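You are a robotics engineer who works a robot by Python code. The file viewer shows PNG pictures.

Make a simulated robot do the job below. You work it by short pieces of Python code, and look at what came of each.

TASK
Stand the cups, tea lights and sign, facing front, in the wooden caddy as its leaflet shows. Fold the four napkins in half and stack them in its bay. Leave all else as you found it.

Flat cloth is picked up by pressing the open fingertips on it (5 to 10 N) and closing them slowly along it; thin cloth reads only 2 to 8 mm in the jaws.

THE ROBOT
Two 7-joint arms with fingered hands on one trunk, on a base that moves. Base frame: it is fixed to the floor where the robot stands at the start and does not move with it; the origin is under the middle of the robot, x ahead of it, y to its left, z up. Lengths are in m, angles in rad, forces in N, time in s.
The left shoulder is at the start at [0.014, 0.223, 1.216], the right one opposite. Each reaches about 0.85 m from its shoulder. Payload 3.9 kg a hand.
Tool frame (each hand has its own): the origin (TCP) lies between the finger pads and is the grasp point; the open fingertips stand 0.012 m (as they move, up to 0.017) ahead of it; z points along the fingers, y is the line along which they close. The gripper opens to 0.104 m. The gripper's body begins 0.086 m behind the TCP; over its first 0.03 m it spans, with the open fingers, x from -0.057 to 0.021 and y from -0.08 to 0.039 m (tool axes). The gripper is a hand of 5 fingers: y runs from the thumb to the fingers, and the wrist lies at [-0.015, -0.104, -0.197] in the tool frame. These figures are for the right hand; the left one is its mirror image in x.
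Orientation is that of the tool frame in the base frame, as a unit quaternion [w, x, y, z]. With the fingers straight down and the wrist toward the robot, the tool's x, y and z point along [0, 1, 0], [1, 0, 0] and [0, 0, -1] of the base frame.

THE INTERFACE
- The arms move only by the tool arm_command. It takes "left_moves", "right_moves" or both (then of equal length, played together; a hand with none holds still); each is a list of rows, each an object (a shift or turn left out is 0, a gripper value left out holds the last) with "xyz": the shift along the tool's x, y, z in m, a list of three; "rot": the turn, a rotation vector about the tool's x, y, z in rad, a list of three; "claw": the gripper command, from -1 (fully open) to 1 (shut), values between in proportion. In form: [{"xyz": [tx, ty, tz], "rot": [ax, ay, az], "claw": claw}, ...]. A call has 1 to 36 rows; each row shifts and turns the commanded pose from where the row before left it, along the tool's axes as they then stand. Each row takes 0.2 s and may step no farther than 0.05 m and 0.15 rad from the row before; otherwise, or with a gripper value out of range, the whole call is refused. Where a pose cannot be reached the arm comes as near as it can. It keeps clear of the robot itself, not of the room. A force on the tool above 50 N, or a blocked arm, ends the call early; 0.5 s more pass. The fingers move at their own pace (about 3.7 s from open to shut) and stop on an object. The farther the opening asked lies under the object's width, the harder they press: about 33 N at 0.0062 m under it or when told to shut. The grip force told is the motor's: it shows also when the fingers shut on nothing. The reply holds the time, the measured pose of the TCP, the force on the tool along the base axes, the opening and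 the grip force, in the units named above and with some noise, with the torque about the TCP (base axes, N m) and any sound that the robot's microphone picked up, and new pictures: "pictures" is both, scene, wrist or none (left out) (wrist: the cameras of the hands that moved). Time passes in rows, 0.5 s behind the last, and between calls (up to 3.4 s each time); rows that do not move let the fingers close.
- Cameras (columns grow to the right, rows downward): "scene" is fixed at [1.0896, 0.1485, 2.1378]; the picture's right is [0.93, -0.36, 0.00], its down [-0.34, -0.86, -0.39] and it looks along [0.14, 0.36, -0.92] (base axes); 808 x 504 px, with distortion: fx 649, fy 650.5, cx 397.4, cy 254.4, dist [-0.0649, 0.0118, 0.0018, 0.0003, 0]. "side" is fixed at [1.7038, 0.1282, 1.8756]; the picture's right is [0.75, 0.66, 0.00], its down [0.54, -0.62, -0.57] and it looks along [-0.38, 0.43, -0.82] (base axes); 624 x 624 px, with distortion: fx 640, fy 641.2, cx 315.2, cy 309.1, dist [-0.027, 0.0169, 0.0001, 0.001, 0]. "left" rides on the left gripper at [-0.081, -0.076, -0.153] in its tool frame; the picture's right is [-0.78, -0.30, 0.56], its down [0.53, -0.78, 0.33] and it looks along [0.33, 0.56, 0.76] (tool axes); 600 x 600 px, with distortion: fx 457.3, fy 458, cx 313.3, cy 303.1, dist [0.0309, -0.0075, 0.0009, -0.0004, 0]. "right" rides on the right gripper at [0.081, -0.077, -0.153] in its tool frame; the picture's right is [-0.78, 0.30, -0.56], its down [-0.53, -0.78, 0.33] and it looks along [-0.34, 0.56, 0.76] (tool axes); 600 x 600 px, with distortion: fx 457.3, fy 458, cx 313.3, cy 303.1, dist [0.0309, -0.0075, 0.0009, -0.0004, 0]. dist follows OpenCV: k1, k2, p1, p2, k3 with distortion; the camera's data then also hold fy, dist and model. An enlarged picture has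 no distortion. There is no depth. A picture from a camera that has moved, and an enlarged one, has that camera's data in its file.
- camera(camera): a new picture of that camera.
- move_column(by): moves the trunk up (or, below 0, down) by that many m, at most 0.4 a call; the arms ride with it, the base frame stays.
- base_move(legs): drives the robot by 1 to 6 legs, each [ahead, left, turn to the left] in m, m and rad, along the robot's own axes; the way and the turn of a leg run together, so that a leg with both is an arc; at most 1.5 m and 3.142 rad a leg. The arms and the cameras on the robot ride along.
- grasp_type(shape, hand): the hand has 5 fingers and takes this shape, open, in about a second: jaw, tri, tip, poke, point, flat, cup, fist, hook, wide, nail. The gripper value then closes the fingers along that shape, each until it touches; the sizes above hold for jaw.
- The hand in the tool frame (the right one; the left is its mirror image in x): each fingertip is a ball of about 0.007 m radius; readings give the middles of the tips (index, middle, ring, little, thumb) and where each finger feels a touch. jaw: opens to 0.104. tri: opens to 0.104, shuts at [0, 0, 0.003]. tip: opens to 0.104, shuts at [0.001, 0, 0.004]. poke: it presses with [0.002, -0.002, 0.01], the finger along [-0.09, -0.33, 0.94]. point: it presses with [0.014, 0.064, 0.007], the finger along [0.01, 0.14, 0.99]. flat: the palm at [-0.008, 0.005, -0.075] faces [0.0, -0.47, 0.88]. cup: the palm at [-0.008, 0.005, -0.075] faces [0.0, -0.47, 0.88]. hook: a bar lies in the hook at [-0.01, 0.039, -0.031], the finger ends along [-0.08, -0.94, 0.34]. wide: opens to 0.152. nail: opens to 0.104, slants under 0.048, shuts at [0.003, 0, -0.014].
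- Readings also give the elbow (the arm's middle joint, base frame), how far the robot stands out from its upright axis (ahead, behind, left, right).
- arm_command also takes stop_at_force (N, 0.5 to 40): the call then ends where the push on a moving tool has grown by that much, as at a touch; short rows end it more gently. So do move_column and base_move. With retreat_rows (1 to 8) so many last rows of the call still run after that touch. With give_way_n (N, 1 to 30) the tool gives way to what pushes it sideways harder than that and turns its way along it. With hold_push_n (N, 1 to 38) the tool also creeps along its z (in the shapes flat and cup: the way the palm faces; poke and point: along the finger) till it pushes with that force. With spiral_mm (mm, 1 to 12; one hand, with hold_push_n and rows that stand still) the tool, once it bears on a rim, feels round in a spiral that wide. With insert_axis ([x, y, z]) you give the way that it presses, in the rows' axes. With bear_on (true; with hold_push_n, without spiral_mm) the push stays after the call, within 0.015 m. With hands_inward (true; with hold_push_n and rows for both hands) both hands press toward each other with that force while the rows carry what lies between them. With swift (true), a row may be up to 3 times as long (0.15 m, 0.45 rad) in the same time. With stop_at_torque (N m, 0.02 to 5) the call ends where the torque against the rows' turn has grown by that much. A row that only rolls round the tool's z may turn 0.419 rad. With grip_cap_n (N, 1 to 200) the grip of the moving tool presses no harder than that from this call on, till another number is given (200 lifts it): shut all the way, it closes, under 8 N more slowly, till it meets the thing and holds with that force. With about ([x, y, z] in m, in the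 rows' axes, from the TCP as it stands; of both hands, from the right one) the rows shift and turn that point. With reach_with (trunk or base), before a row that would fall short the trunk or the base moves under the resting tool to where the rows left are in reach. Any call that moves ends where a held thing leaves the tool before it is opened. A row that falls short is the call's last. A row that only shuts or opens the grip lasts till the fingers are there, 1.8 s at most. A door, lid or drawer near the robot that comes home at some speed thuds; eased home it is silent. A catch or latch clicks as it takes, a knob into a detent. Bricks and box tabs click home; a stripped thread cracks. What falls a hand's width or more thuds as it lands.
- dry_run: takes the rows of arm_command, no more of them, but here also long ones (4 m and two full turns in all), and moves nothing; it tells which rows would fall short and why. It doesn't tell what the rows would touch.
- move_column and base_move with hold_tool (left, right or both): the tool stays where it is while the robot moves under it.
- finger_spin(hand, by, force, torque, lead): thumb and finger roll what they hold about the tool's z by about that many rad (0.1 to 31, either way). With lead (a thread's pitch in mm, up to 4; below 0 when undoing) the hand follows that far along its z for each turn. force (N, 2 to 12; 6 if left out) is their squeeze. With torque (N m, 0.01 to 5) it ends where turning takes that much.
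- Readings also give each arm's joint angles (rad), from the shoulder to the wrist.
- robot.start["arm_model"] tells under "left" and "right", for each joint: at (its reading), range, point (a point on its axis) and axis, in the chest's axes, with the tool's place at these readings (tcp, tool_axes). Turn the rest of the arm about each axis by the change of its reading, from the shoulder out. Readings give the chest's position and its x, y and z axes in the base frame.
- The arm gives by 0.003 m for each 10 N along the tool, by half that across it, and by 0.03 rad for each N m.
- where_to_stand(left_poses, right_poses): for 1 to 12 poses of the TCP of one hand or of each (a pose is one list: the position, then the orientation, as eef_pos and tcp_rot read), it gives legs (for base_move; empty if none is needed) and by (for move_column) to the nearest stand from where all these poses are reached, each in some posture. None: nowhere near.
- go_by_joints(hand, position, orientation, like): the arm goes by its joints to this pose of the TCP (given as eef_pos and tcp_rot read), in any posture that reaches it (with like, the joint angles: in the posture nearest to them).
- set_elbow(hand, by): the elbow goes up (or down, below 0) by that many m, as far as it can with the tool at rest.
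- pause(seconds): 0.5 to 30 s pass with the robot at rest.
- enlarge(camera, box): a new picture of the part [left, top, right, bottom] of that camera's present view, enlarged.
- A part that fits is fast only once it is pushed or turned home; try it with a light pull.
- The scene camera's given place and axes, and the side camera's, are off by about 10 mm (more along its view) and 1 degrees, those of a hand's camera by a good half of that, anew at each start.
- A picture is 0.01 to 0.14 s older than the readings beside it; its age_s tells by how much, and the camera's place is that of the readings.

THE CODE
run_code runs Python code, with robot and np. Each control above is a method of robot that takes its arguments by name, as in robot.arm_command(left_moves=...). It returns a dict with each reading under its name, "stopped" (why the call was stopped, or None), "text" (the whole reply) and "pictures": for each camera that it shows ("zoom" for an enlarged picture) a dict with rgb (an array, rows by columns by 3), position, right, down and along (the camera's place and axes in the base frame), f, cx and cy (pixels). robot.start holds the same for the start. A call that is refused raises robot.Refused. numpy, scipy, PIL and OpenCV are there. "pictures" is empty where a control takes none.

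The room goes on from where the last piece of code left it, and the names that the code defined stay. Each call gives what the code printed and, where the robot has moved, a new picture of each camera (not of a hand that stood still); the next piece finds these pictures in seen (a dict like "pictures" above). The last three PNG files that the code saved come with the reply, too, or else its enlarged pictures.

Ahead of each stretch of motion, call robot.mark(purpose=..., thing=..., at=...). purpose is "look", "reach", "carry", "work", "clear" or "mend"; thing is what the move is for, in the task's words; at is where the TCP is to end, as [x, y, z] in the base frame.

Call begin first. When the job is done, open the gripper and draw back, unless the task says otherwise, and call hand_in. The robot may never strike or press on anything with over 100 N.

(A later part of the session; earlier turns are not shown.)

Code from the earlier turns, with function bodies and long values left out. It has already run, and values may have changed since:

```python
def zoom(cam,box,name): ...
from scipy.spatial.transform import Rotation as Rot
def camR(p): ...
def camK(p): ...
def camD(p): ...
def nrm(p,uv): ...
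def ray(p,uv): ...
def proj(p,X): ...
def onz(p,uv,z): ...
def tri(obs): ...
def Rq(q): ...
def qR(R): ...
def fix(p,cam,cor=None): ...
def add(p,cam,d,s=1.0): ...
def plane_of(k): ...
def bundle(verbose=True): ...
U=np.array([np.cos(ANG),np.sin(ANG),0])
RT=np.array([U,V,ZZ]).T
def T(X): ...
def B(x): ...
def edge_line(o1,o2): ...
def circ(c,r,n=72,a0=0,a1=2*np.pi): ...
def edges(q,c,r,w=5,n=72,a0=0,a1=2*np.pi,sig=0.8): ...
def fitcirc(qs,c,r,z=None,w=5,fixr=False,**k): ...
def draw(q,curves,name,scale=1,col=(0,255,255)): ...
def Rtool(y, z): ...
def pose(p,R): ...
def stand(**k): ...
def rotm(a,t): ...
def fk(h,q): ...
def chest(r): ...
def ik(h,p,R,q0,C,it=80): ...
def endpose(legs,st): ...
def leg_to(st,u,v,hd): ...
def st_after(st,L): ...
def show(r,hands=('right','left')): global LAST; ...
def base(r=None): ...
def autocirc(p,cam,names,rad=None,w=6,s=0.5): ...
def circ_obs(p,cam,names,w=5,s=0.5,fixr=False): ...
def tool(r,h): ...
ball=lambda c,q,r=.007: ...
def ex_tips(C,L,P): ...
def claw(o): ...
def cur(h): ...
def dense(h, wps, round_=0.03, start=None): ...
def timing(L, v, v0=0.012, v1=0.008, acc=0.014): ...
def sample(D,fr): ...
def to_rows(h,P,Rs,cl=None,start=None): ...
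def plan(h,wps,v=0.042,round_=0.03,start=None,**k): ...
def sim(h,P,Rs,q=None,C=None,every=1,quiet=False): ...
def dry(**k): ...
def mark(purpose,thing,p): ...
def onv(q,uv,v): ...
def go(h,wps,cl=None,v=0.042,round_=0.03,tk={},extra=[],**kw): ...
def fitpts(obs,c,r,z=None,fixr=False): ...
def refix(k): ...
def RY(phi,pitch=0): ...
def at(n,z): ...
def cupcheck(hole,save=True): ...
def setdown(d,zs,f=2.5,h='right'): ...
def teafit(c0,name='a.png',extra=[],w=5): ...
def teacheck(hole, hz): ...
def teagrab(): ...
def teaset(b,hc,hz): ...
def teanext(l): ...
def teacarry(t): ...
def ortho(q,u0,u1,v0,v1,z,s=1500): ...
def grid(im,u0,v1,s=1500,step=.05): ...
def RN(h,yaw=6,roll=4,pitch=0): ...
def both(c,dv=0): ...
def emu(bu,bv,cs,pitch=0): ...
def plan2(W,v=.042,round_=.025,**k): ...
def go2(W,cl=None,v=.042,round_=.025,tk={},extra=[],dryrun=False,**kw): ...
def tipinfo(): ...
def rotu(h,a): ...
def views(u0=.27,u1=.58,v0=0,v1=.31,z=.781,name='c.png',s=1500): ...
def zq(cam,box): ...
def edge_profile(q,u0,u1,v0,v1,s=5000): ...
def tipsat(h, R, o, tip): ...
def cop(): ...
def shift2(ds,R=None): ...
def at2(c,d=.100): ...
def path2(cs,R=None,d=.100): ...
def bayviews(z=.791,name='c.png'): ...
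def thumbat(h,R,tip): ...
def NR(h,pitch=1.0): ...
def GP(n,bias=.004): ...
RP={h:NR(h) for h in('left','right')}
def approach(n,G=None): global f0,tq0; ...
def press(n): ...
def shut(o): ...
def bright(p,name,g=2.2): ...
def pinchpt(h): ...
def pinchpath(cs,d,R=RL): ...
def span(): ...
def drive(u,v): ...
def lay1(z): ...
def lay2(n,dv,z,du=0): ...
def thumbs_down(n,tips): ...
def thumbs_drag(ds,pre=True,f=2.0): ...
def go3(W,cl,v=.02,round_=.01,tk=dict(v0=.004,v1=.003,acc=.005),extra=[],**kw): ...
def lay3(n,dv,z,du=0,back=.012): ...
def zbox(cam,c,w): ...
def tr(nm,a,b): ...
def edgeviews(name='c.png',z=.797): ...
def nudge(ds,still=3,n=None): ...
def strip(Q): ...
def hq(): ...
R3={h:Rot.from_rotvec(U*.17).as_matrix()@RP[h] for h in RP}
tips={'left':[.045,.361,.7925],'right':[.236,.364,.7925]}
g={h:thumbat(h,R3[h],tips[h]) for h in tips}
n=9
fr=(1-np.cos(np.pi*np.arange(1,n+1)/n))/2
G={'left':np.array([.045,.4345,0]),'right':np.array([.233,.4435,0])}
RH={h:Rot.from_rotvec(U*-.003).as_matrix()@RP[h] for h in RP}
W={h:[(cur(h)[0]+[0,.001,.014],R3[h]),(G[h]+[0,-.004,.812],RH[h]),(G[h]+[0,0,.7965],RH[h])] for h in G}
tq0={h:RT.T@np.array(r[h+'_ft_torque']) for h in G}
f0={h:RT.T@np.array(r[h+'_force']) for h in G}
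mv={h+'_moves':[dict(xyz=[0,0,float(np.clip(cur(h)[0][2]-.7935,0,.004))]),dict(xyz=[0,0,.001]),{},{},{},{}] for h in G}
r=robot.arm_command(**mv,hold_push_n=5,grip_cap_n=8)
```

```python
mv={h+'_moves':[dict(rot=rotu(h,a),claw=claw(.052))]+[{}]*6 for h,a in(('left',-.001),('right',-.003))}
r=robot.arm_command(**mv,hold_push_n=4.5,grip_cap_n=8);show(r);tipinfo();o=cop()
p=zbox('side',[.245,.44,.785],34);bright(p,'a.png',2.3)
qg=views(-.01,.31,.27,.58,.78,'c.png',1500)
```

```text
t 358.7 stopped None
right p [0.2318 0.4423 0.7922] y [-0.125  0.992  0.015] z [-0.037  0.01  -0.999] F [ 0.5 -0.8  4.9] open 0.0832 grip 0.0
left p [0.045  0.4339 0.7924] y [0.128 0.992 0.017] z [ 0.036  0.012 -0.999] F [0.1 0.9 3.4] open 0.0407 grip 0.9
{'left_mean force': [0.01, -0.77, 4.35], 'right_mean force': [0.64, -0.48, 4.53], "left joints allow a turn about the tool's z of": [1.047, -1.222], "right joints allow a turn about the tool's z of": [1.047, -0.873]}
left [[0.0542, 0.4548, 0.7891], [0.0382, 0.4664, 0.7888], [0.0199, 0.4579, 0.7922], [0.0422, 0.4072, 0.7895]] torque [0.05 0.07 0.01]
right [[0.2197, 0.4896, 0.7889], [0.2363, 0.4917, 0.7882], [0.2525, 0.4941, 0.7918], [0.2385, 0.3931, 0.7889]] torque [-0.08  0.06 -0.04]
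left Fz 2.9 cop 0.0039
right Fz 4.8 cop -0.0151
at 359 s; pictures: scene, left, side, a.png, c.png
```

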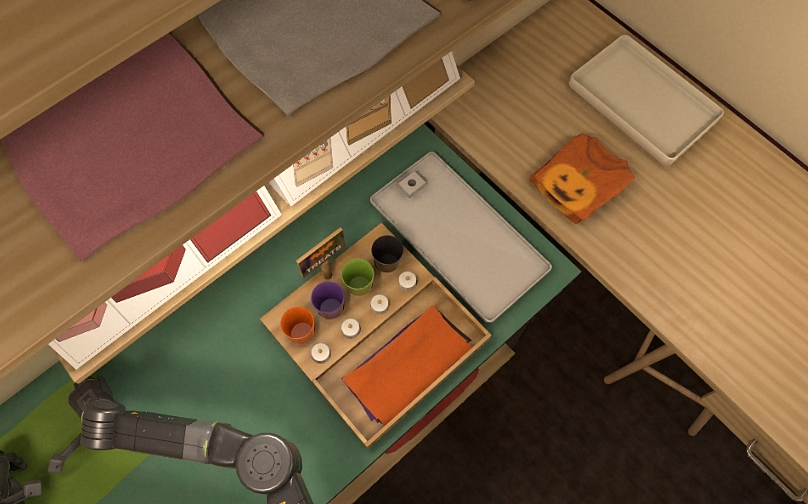

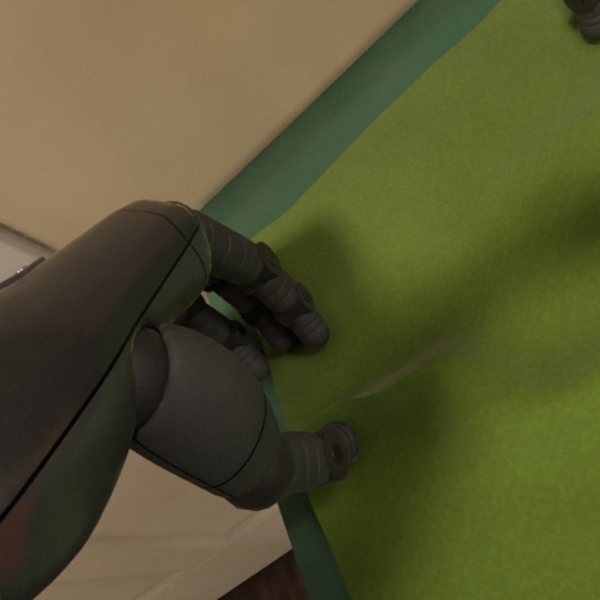

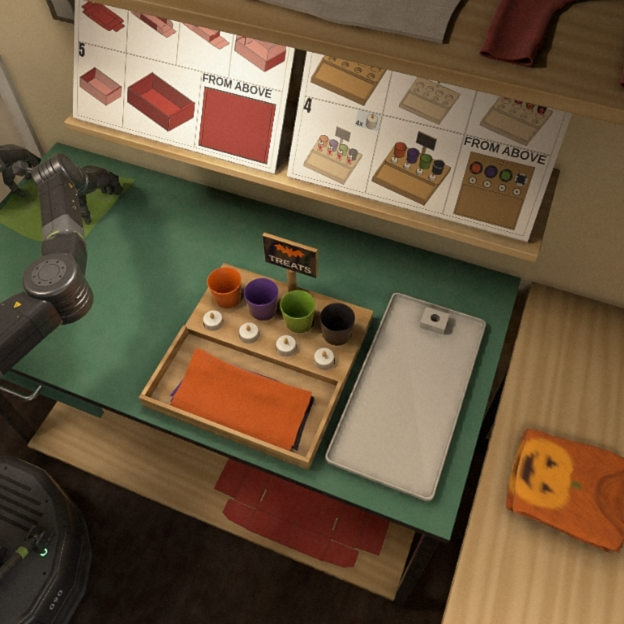

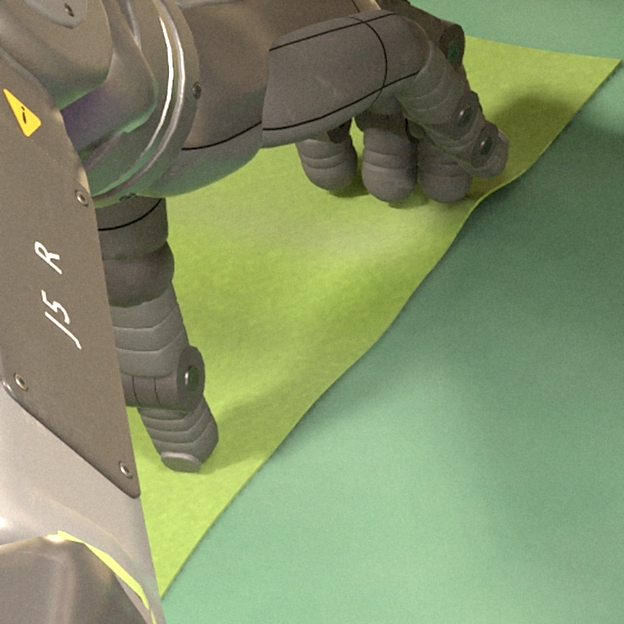

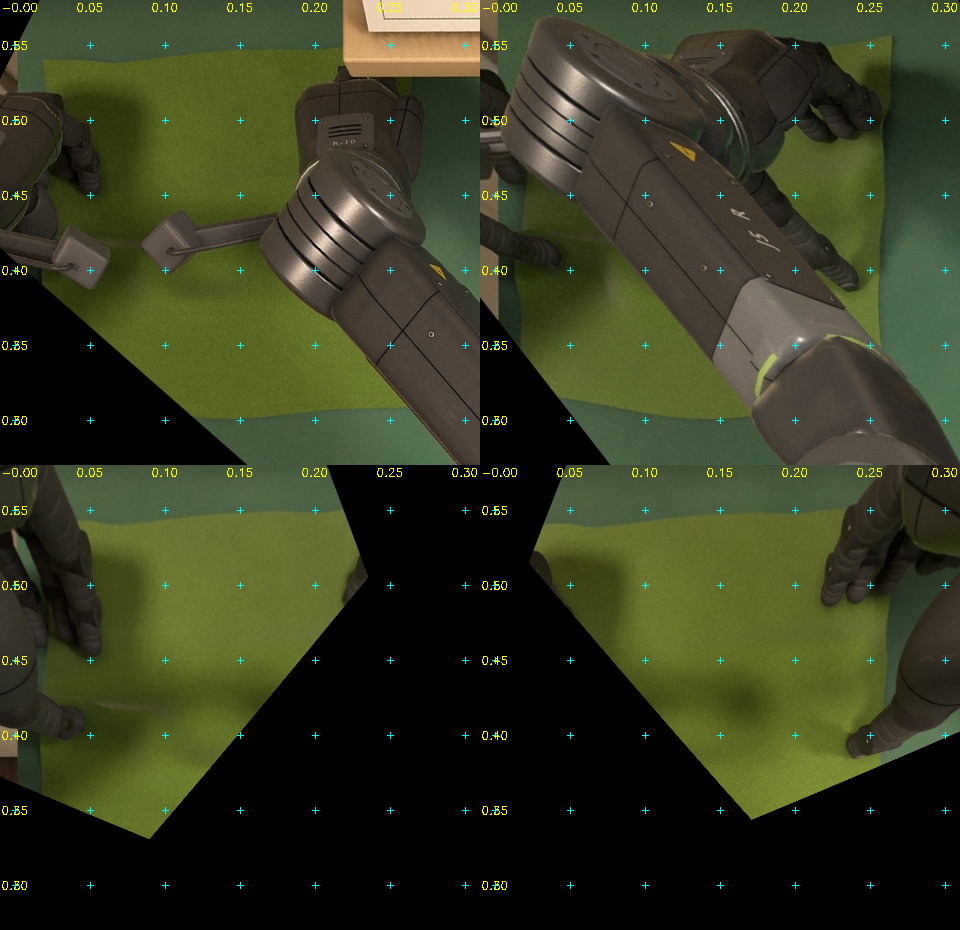

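```python
p=zoom('left',[220,280,460,520],'b.png');bright(p,'b.png',2.4)
p=zbox('side',[.05,.42,.785],30);bright(p,'a.png',2.4)
print(r['text'])
```

```text
t: 358.7
left_eef_pos: [0.4436, 0.5132, 0.7924]
left_tcp_rot: [0.016, -0.104, 0.994, 0.01]
left_force: [-0.2, 0.9, 3.4]
left_mean force: [0.01, -0.77, 4.35]
left_ft_torque: [0.03, 0.08, 0.01]
left_opening: 0.0407
left_gripper_force: 0.9
left_shape: jaw
left_fingertips: [[-0.0063, 0.0218, 0.0039], [0.011, 0.0313, 0.0037], [0.028, 0.0205, -0.0004], [0.043, 0.0228, -0.0129], [-0.0006, -0.0269, 0.0025]]
left_joint angles: [1.834, 0.372, -1.625, 1.121, 1.189, -0.995, 0.771]
left_elbow: [0.342, 0.116, 1.0]
right_eef_pos: [0.6171, 0.5829, 0.7922]
right_tcp_rot: [-0.019, -0.229, 0.973, 0.003]
right_force: [0.7, -0.6, 4.9]
right_mean force: [0.64, -0.48, 4.53]
right_ft_torque: [-0.09, 0.03, -0.04]
right_opening: 0.0832
right_gripper_force: 0.0
right_shape: jaw
right_fingertips: [[0.006, 0.0484, 0.0042], [-0.0108, 0.0484, 0.0043], [-0.027, 0.0488, 0.0001], [-0.042, 0.0472, -0.0136], [-0.0006, -0.0497, 0.0026]]
right_joint angles: [1.836, 0.325, -1.63, 1.042, 1.222, -0.977, 0.724]
right_elbow: [0.938, 0.325, 1.0]
left joints allow a turn about the tool's z of: [1.047, -1.222]
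right joints allow a turn about the tool's z of: [1.047, -0.873]
trunk travel left (down, up): [-0.127, 0.265]
robot x, y, heading: [0.7752, -0.1529, 1.906]
stands out: [0.82, 0.44, 0.39, 0.38]
chest position: [0.7606, -0.1082, 1.0045]
chest axes: [[-0.315, 0.9163, -0.2472], [-0.9457, -0.3251, -0.0002], [-0.0805, 0.2337, 0.969]]
at 359 s; pictures: b.png, a.png
```

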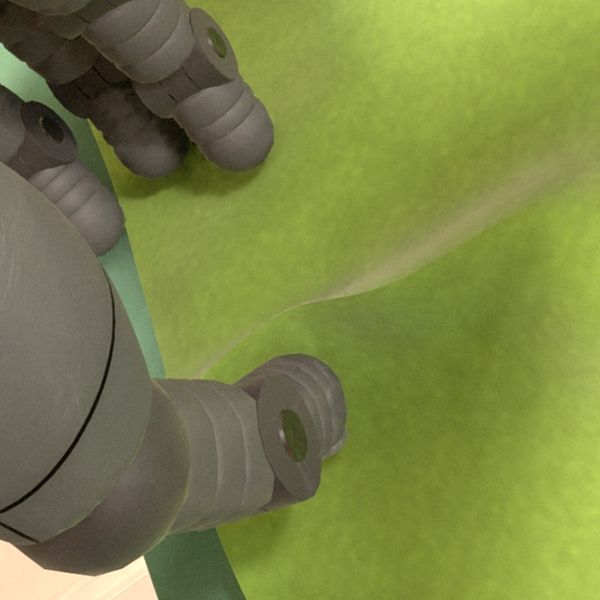

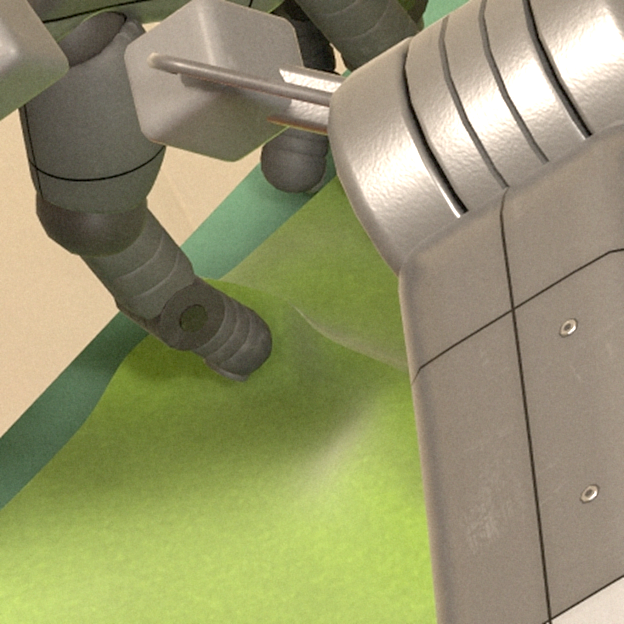

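```python
RK={h:Rot.from_rotvec(U*.016).as_matrix()@RP[h] for h in RP}
mark('work','green napkin',[.232,.4365,.7925])
p,R=cur('right');n=10
zs=[.797,.7995,.8,.8,.8,.8,.8,.799,.797,.7955];k=np.clip((np.arange(n))/7,0,1)
sl=Rot.from_matrix(R.T@RK['right']).as_rotvec()
P=[np.array([.232,p[1]+(.4365-p[1])*a,z]) for a,z in zip(k,zs)];Rs=[R@Rot.from_rotvec(sl*a).as_matrix() for a in k]
r=robot.arm_command(right_moves=to_rows('right',P,Rs,[None]+[claw(.048)]*(n-1)));show(r);tipinfo()
```

```text
t 361.0 stopped None
right p [0.2327 0.436  0.7926] y [-0.126  0.992  0.027] z [-0.04   0.022 -0.999] F [ 0.5 -0.1  1.2] open 0.0802 grip 0.0
left p [0.0451 0.4341 0.7924] y [0.128 0.992 0.019] z [ 0.036  0.014 -0.999] F [0.1 1.2 3.1] open 0.0403 grip 0.4
{"right joints allow a turn about the tool's z of": [1.222, -1.047]}
left [[0.0542, 0.455, 0.7891], [0.0385, 0.4654, 0.7886], [0.0199, 0.4581, 0.7922], [0.0423, 0.4074, 0.7894]] torque [ 0.04  0.04 -0.01]
right [[0.2205, 0.4833, 0.7899], [0.2373, 0.4867, 0.79], [0.2533, 0.4878, 0.7928], [0.2395, 0.3868, 0.7886]] torque [-0.05  0.06  0.01]
at 361 s; pictures: scene, right, side
```

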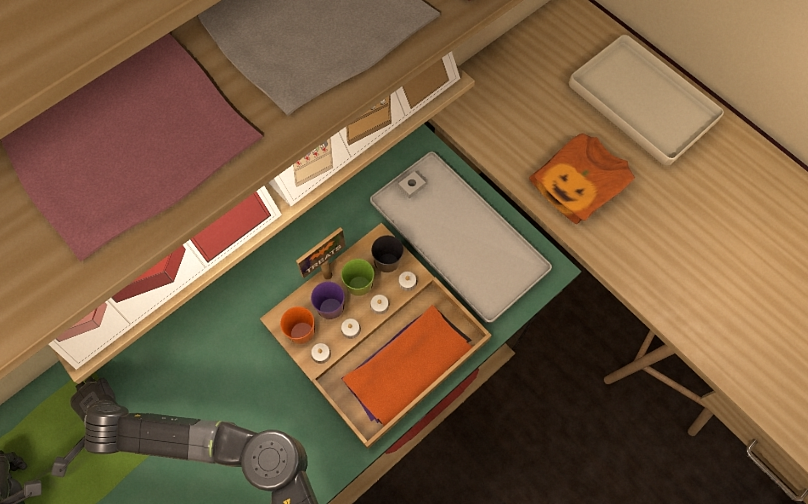

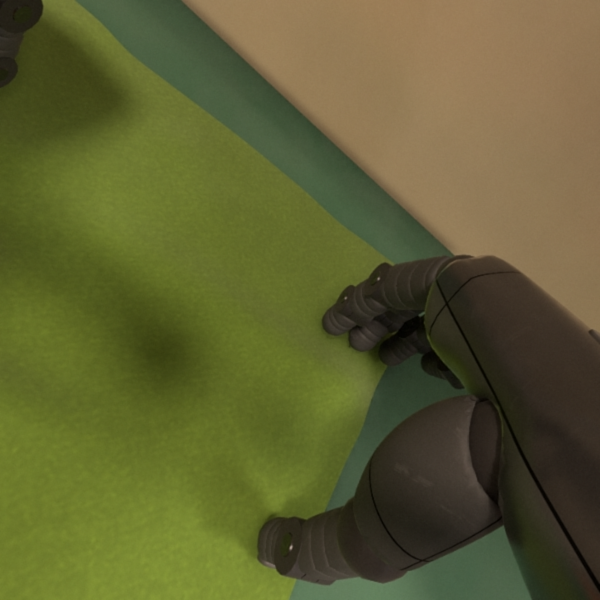

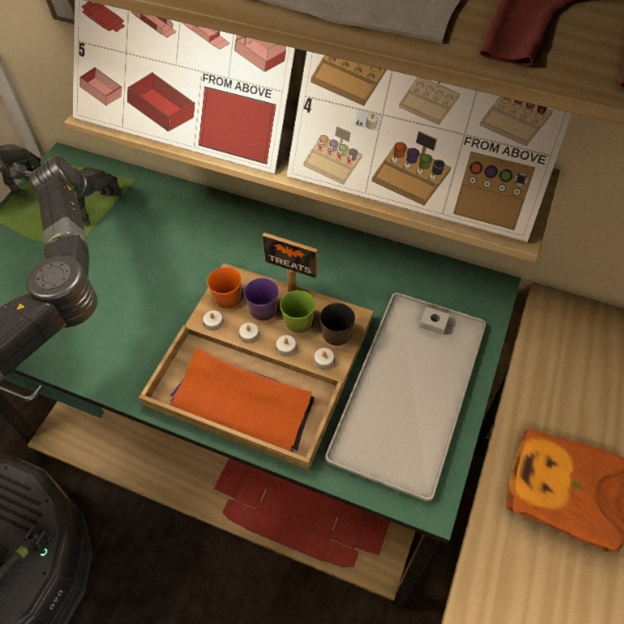

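```python
p,R=cur('right')
rows=to_rows('right',[p+[0,0,.004],p+[0,0,.006]],[R]*2,[None,claw(.048)])+[{}]*5
r=robot.arm_command(right_moves=rows,grip_cap_n=200);show(r);tipinfo()
qg=views(-.01,.31,.27,.58,.78,'c.png',1500)
```

```text
t 364.8 stopped None
right p [0.2327 0.4367 0.7982] y [-0.126  0.992  0.027] z [-0.04   0.022 -0.999] F [ 0.4 -0.3 -0.2] open 0.0813 grip 0.0
left p [0.045  0.4343 0.7924] y [0.128 0.992 0.019] z [ 0.036  0.014 -0.999] F [0.3 1.2 3.7] open 0.0403 grip 0.9
{'left_mean force': [-0.41, 1.38, 3.7], 'right_mean force': [0.55, 0.0, -0.17], "right joints allow a turn about the tool's z of": [1.222, -1.047]}
left [[0.0542, 0.4551, 0.7891], [0.0384, 0.4655, 0.7886], [0.0199, 0.4582, 0.7922], [0.0423, 0.4075, 0.7894]] torque [0.08 0.07 0.01]
right [[0.2205, 0.484, 0.7955], [0.2373, 0.4875, 0.7956], [0.2533, 0.4886, 0.7984], [0.2395, 0.3876, 0.7942]] torque [0.04 0.07 0.01]
at 367 s; pictures: scene, right, side, c.png
```

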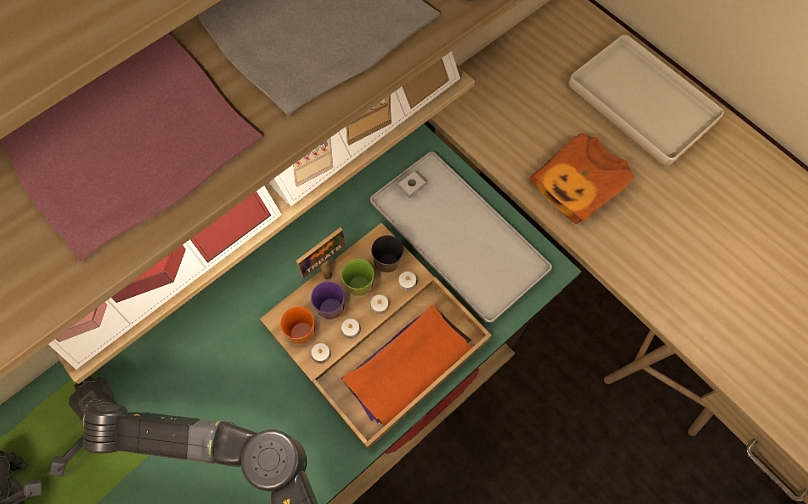

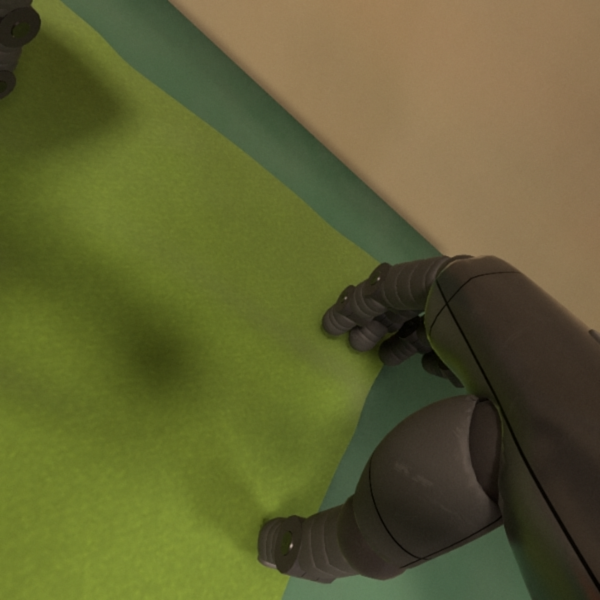

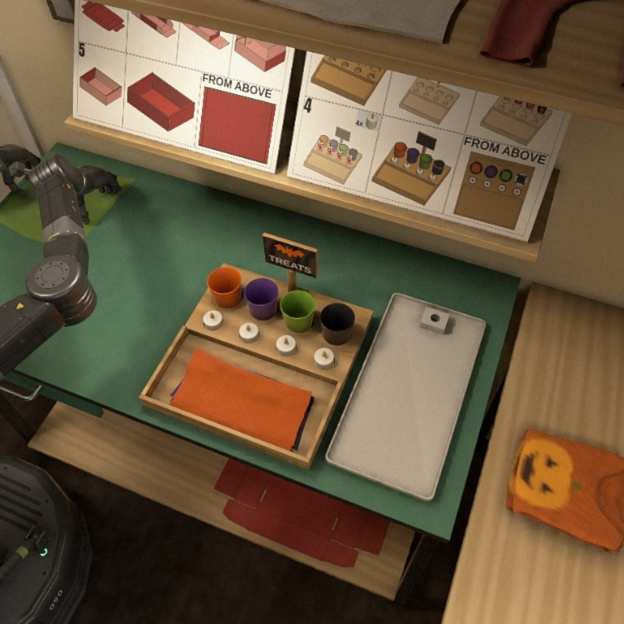

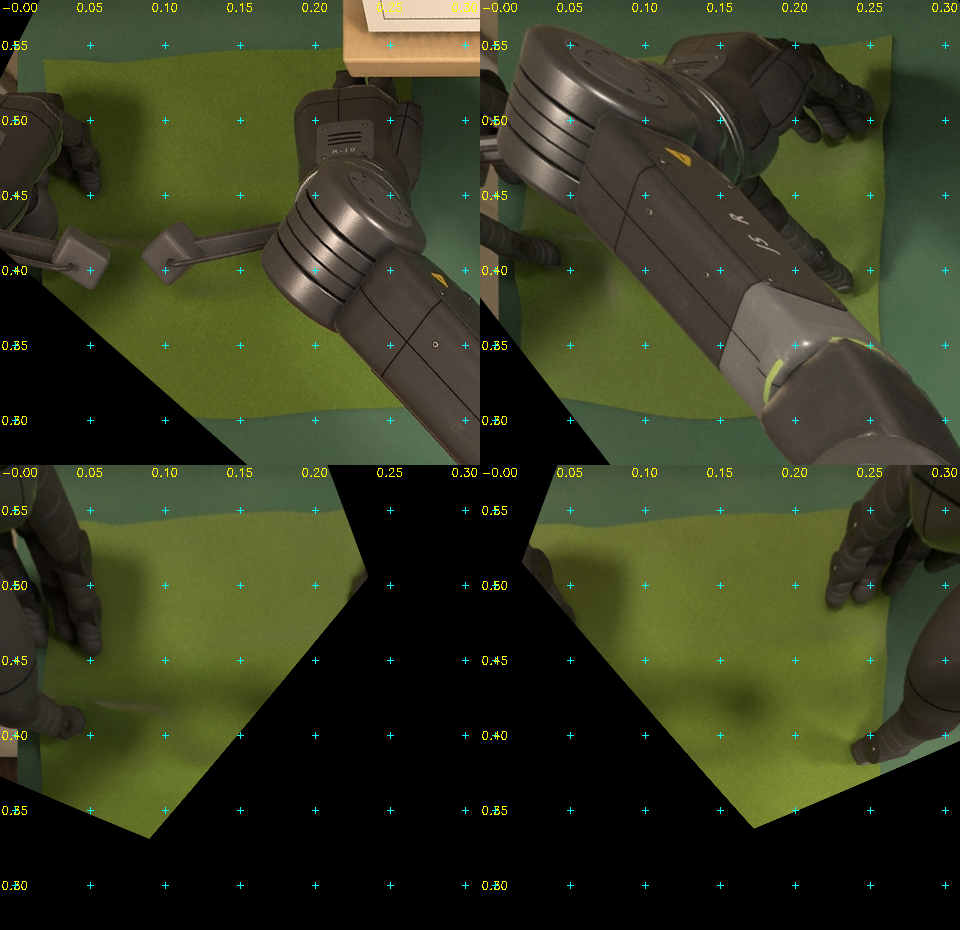

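```python
r=robot.arm_command(right_moves=[dict(claw=claw(.087)),dict(claw=claw(.048))]);show(r);tipinfo()
```

```text
t 371.1 stopped None
right p [0.2328 0.4367 0.7981] y [-0.126  0.992  0.027] z [-0.04   0.022 -0.999] F [ 0.6 -0.1 -0.2] open 0.0475 grip 0.1
left p [0.045  0.4343 0.7924] y [0.128 0.992 0.019] z [ 0.036  0.014 -0.999] F [0.  1.3 3.7] open 0.0403 grip 0.3
{'left_mean force': [-0.36, 1.4, 3.72], 'right_mean force': [0.62, 0.0, -0.22], "right joints allow a turn about the tool's z of": [1.222, -1.047]}
left [[0.0542, 0.4551, 0.7891], [0.0384, 0.4655, 0.7886], [0.0199, 0.4582, 0.7922], [0.0423, 0.4075, 0.7894]] torque [ 0.07  0.04 -0.02]
right [[0.2227, 0.467, 0.7953], [0.2398, 0.469, 0.7946], [0.2553, 0.4718, 0.7981], [0.2367, 0.4058, 0.7942]] torque [0.02 0.09 0.02]
at 371 s; pictures: scene, right, side
```

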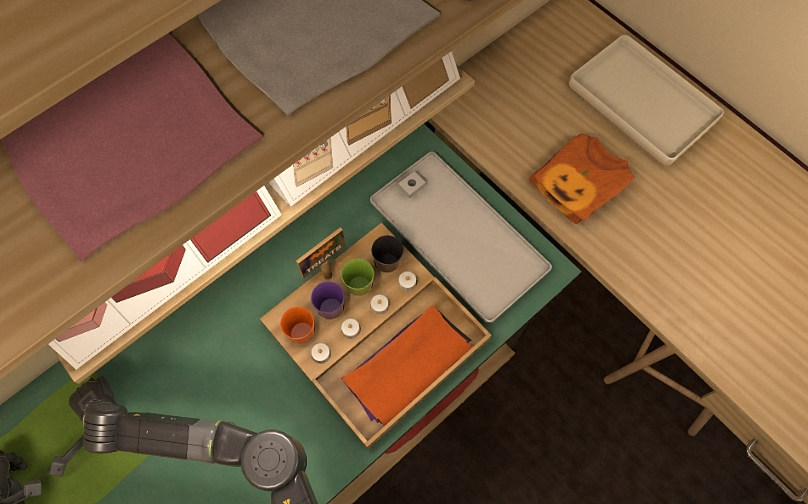

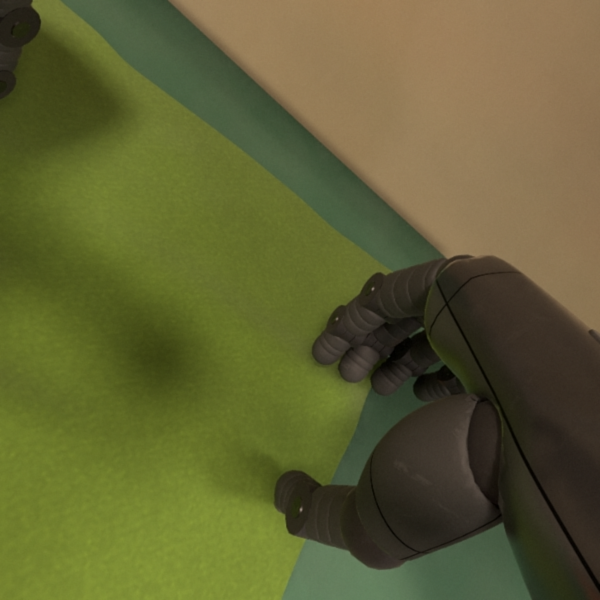

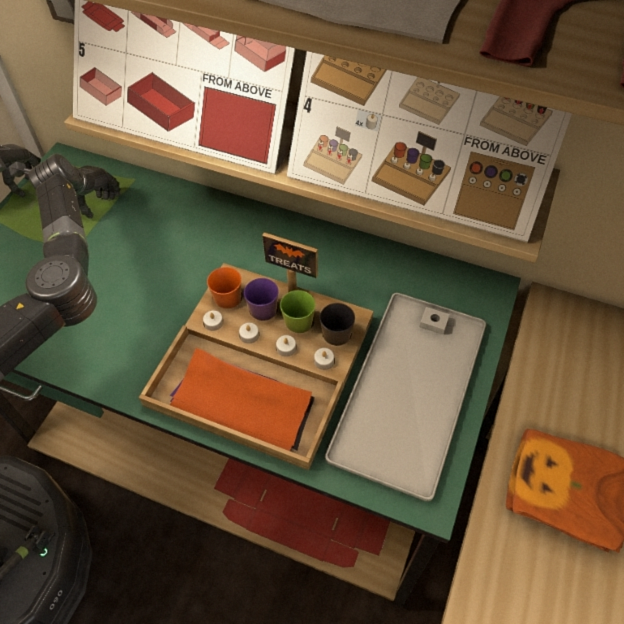

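```python
tq0['right']=RT.T@np.array(r['right_ft_torque']);f0['right']=RT.T@np.array(r['right_force'])
mv=dict(left_moves=[dict(rot=rotu('left',.008)),dict(rot=rotu('left',.008)),{},{},{},{}],right_moves=[dict(xyz=[0,0,.004]),dict(xyz=[0,0,.002]),{},{},{},{}])
r=robot.arm_command(**mv,hold_push_n=5,grip_cap_n=8);show(r);tipinfo();o=cop()
```

```text
t 372.7 stopped None
right p [0.2327 0.4366 0.7934] y [-0.126  0.992  0.023] z [-0.04   0.018 -0.999] F [ 0.9 -0.1  6.1] open 0.0475 grip 0.0
left p [0.0452 0.4333 0.7927] y [0.128 0.991 0.029] z [ 0.037  0.024 -0.999] F [-0.1 -0.1  5.1] open 0.0376 grip 1.5
{'left_mean force': [0.07, -0.05, 5.9], 'right_mean force': [0.87, 0.22, 7.06], "left joints allow a turn about the tool's z of": [1.047, -1.222], "right joints allow a turn about the tool's z of": [1.222, -1.047]}
left [[0.0548, 0.4538, 0.7902], [0.0372, 0.463, 0.7892], [0.0199, 0.4556, 0.7925], [0.0419, 0.408, 0.7896]] torque [-0.13  0.06  0.  ]
right [[0.2227, 0.4668, 0.7905], [0.2398, 0.4689, 0.7898], [0.2553, 0.4717, 0.7932], [0.2366, 0.4047, 0.789]] torque [-0.18  0.02  0.03]
left Fz 4.6 cop -0.0351
right Fz 6.3 cop -0.0323
at 373 s; pictures: scene, right, side
```

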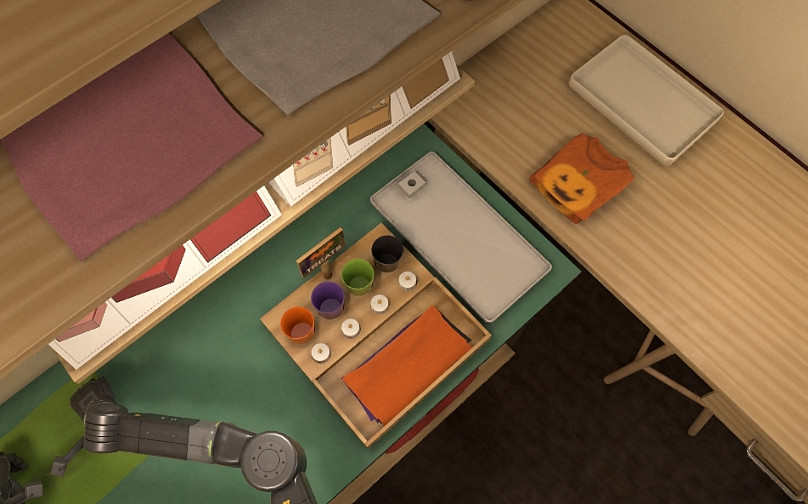

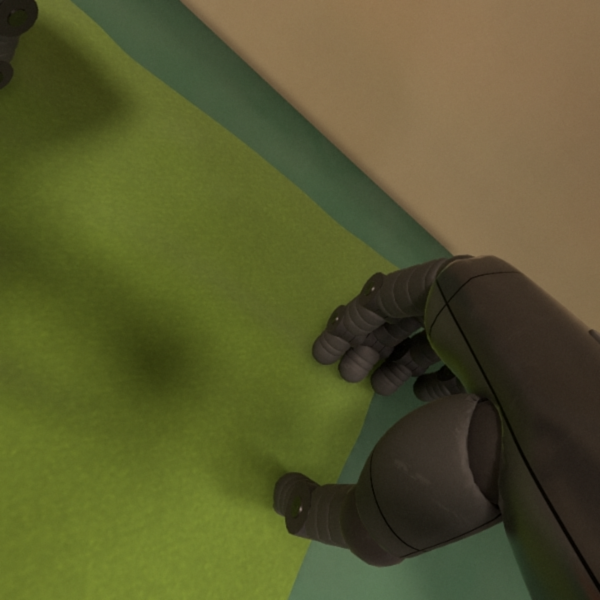

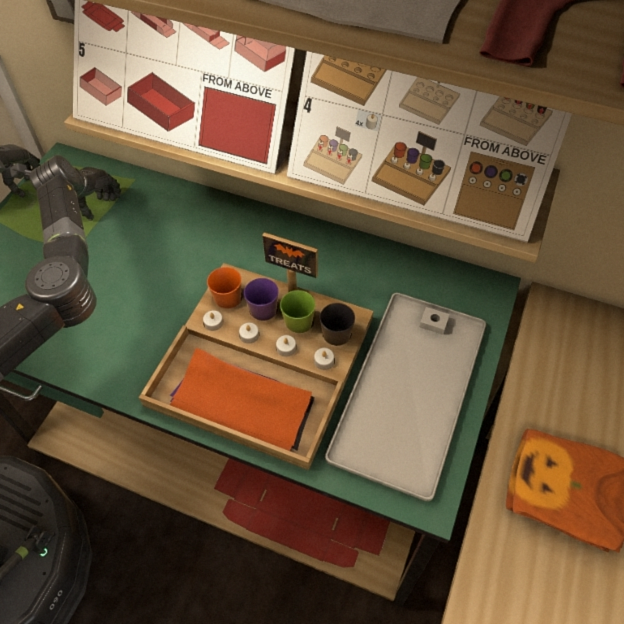

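```python
mark('work','green napkin',cur('right')[0]+[0,.026,0])
rr=[dict(xyz=[0,.0026,.00014]) for i in range(10)]+[{} for i in range(4)]
rl=[dict(xyz=[0,.0024,.00014]) for i in range(8)]+[{} for i in range(6)]
rr[0]['claw']=1;rl[0]['claw']=1
r=robot.arm_command(left_moves=rl,right_moves=rr,hold_push_n=5,grip_cap_n=8);show(r);tipinfo()
p1=zoom('right',[220,310,440,530],'a.png');p2=zoom('left',[200,280,420,500],'b.png')
for p,nm in((p1,'a.png'),(p2,'b.png')): bright(p,nm,2.3)
p=zbox('side',[.245,.45,.785],34);bright(p,'c.png',2.3)
```

```text
t 376.1 stopped None
right p [0.2289 0.4614 0.7926] y [-0.122  0.992  0.03 ] z [-0.042  0.025 -0.999] F [ 1.1 -3.5  4.8] open 0.0004 grip 8.1
left p [0.0483 0.4526 0.7918] y [0.128 0.991 0.034] z [ 0.04   0.03  -0.999] F [-0.2 -1.2  5.7] open 0.0065 grip 8.4
{'left_mean force': [0.49, -1.42, 5.27], 'right_mean force': [1.9, -2.71, 4.67], "left joints allow a turn about the tool's z of": [0.873, -1.047], "right joints allow a turn about the tool's z of": [0.873, -0.698]}
left [[0.055, 0.4577, 0.7875], [0.039, 0.4638, 0.7891], [0.0218, 0.4598, 0.7913], [0.0472, 0.4453, 0.7904]] torque [ 0.02 -0.02  0.  ]
right [[0.2231, 0.4566, 0.7906], [0.2403, 0.4605, 0.7889], [0.2559, 0.4646, 0.7906], [0.2307, 0.4427, 0.7888]] torque [-0.1   0.08  0.01]
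at 376 s; pictures: scene, right, left, side, a.png, b.png, c.png
```

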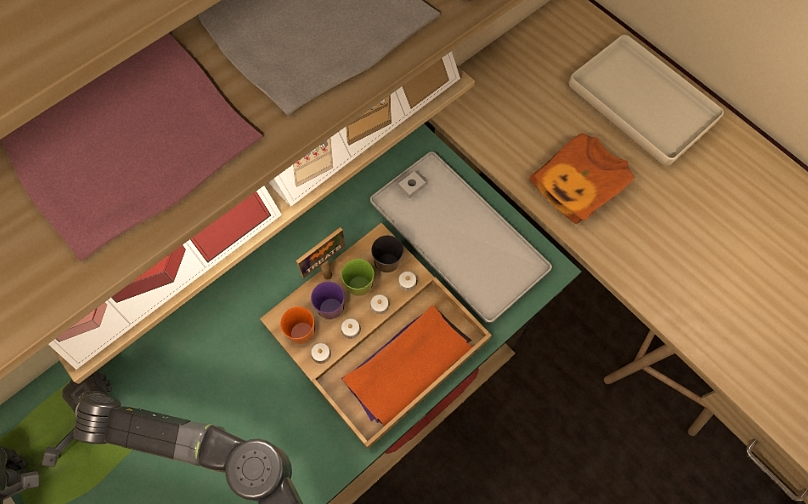

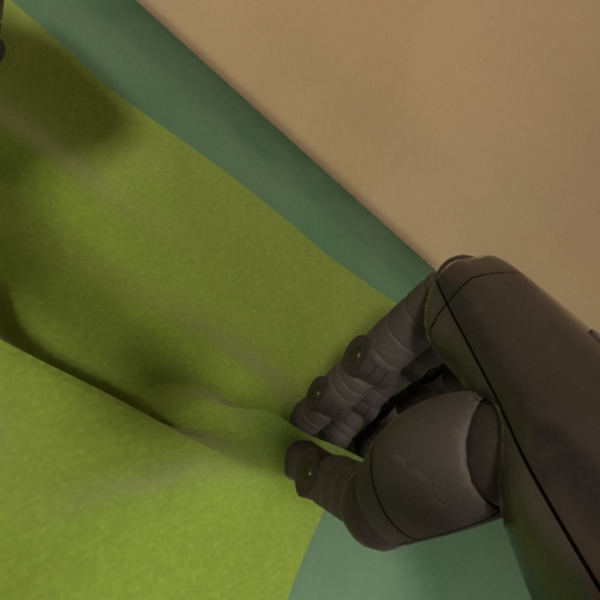

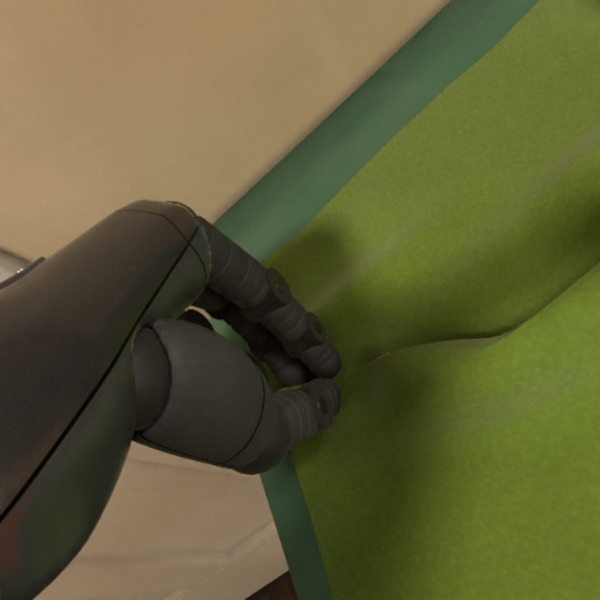

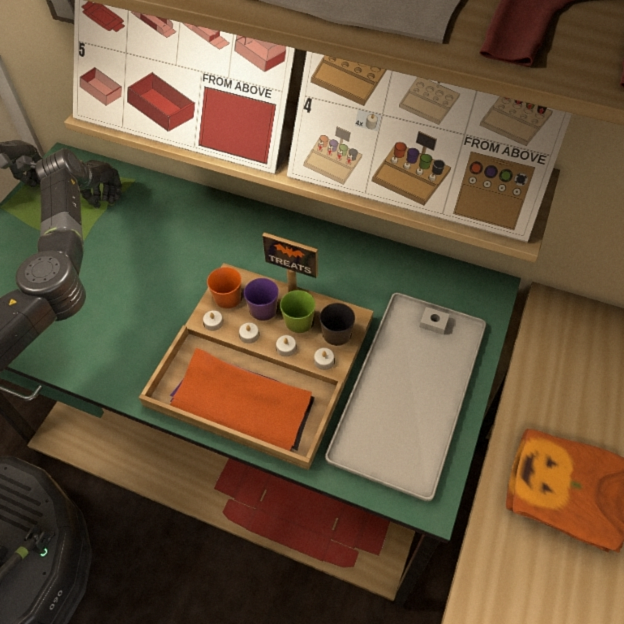

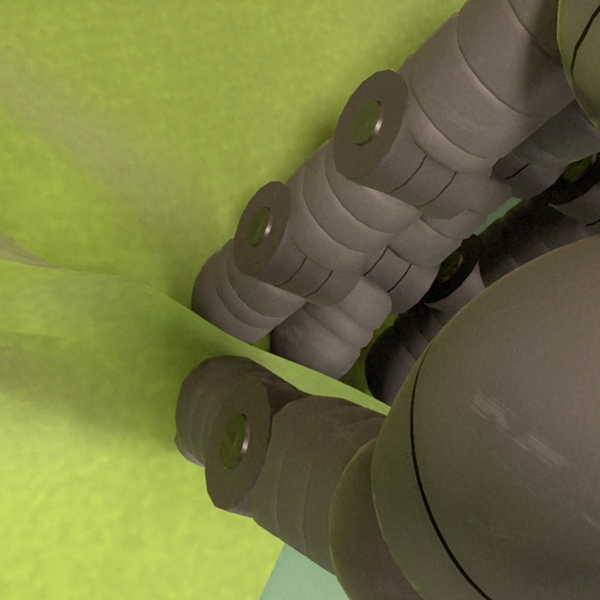

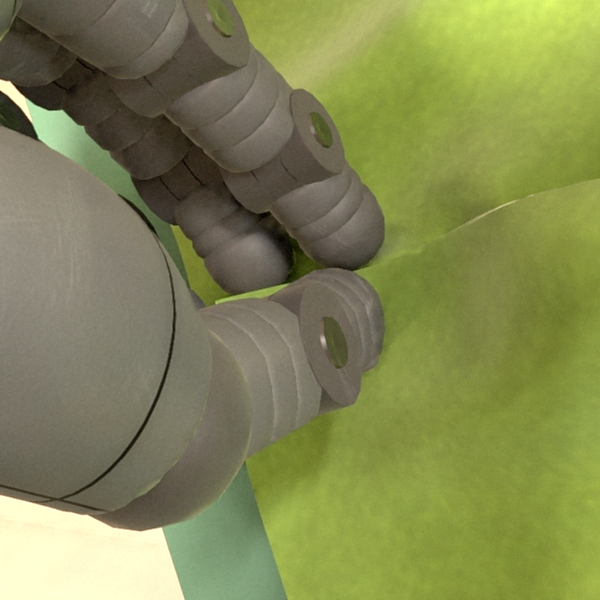

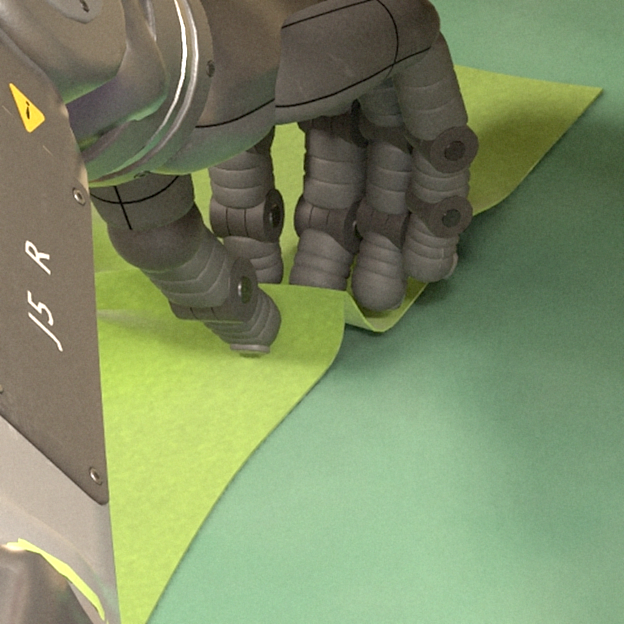

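```python
mark('carry','green napkin',cur('right')[0]+[0,-.004,.022])
W={'left':[(cur('left')[0]+[0,-.002,.022],cur('left')[1])],'right':[(cur('right')[0]+[0,-.004,.022],cur('right')[1])]}
r=go3(W,{},v=.006,tk=dict(v0=.002,v1=.004,acc=.002),grip_cap_n=10);tipinfo()
p1=zoom('right',[200,290,440,530],'a.png');p2=zoom('left',[200,260,440,500],'b.png')
for p,nm in((p1,'a.png'),(p2,'b.png')): bright(p,nm,2.3)
qg=views(-.01,.31,.27,.58,.78,'c.png',1500)
```

```text
6 rows
t 377.8 stopped None
right p [0.2288 0.4582 0.8116] y [-0.12   0.992  0.031] z [-0.041  0.027 -0.999] F [ 0.6 -0.2 -0.1] open 0.0004 grip 9.8
left p [0.0476 0.451  0.8109] y [0.128 0.991 0.031] z [ 0.037  0.026 -0.999] F [-0.2 -0.3  0.1] open 0.003 grip 10.2
{"left joints allow a turn about the tool's z of": [0.873, -1.047], "right joints allow a turn about the tool's z of": [1.047, -0.698]}
left [[0.0536, 0.4542, 0.8076], [0.0384, 0.4599, 0.8087], [0.0196, 0.4571, 0.8101], [0.0468, 0.449, 0.8102]] torque [ 0.03 -0.02 -0.01]
right [[0.2242, 0.4547, 0.8097], [0.2401, 0.4574, 0.8079], [0.2557, 0.4614, 0.8096], [0.2308, 0.4411, 0.809]] torque [0.03 0.08 0.02]
at 380 s; pictures: scene, right, left, side, a.png, b.png, c.png
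```

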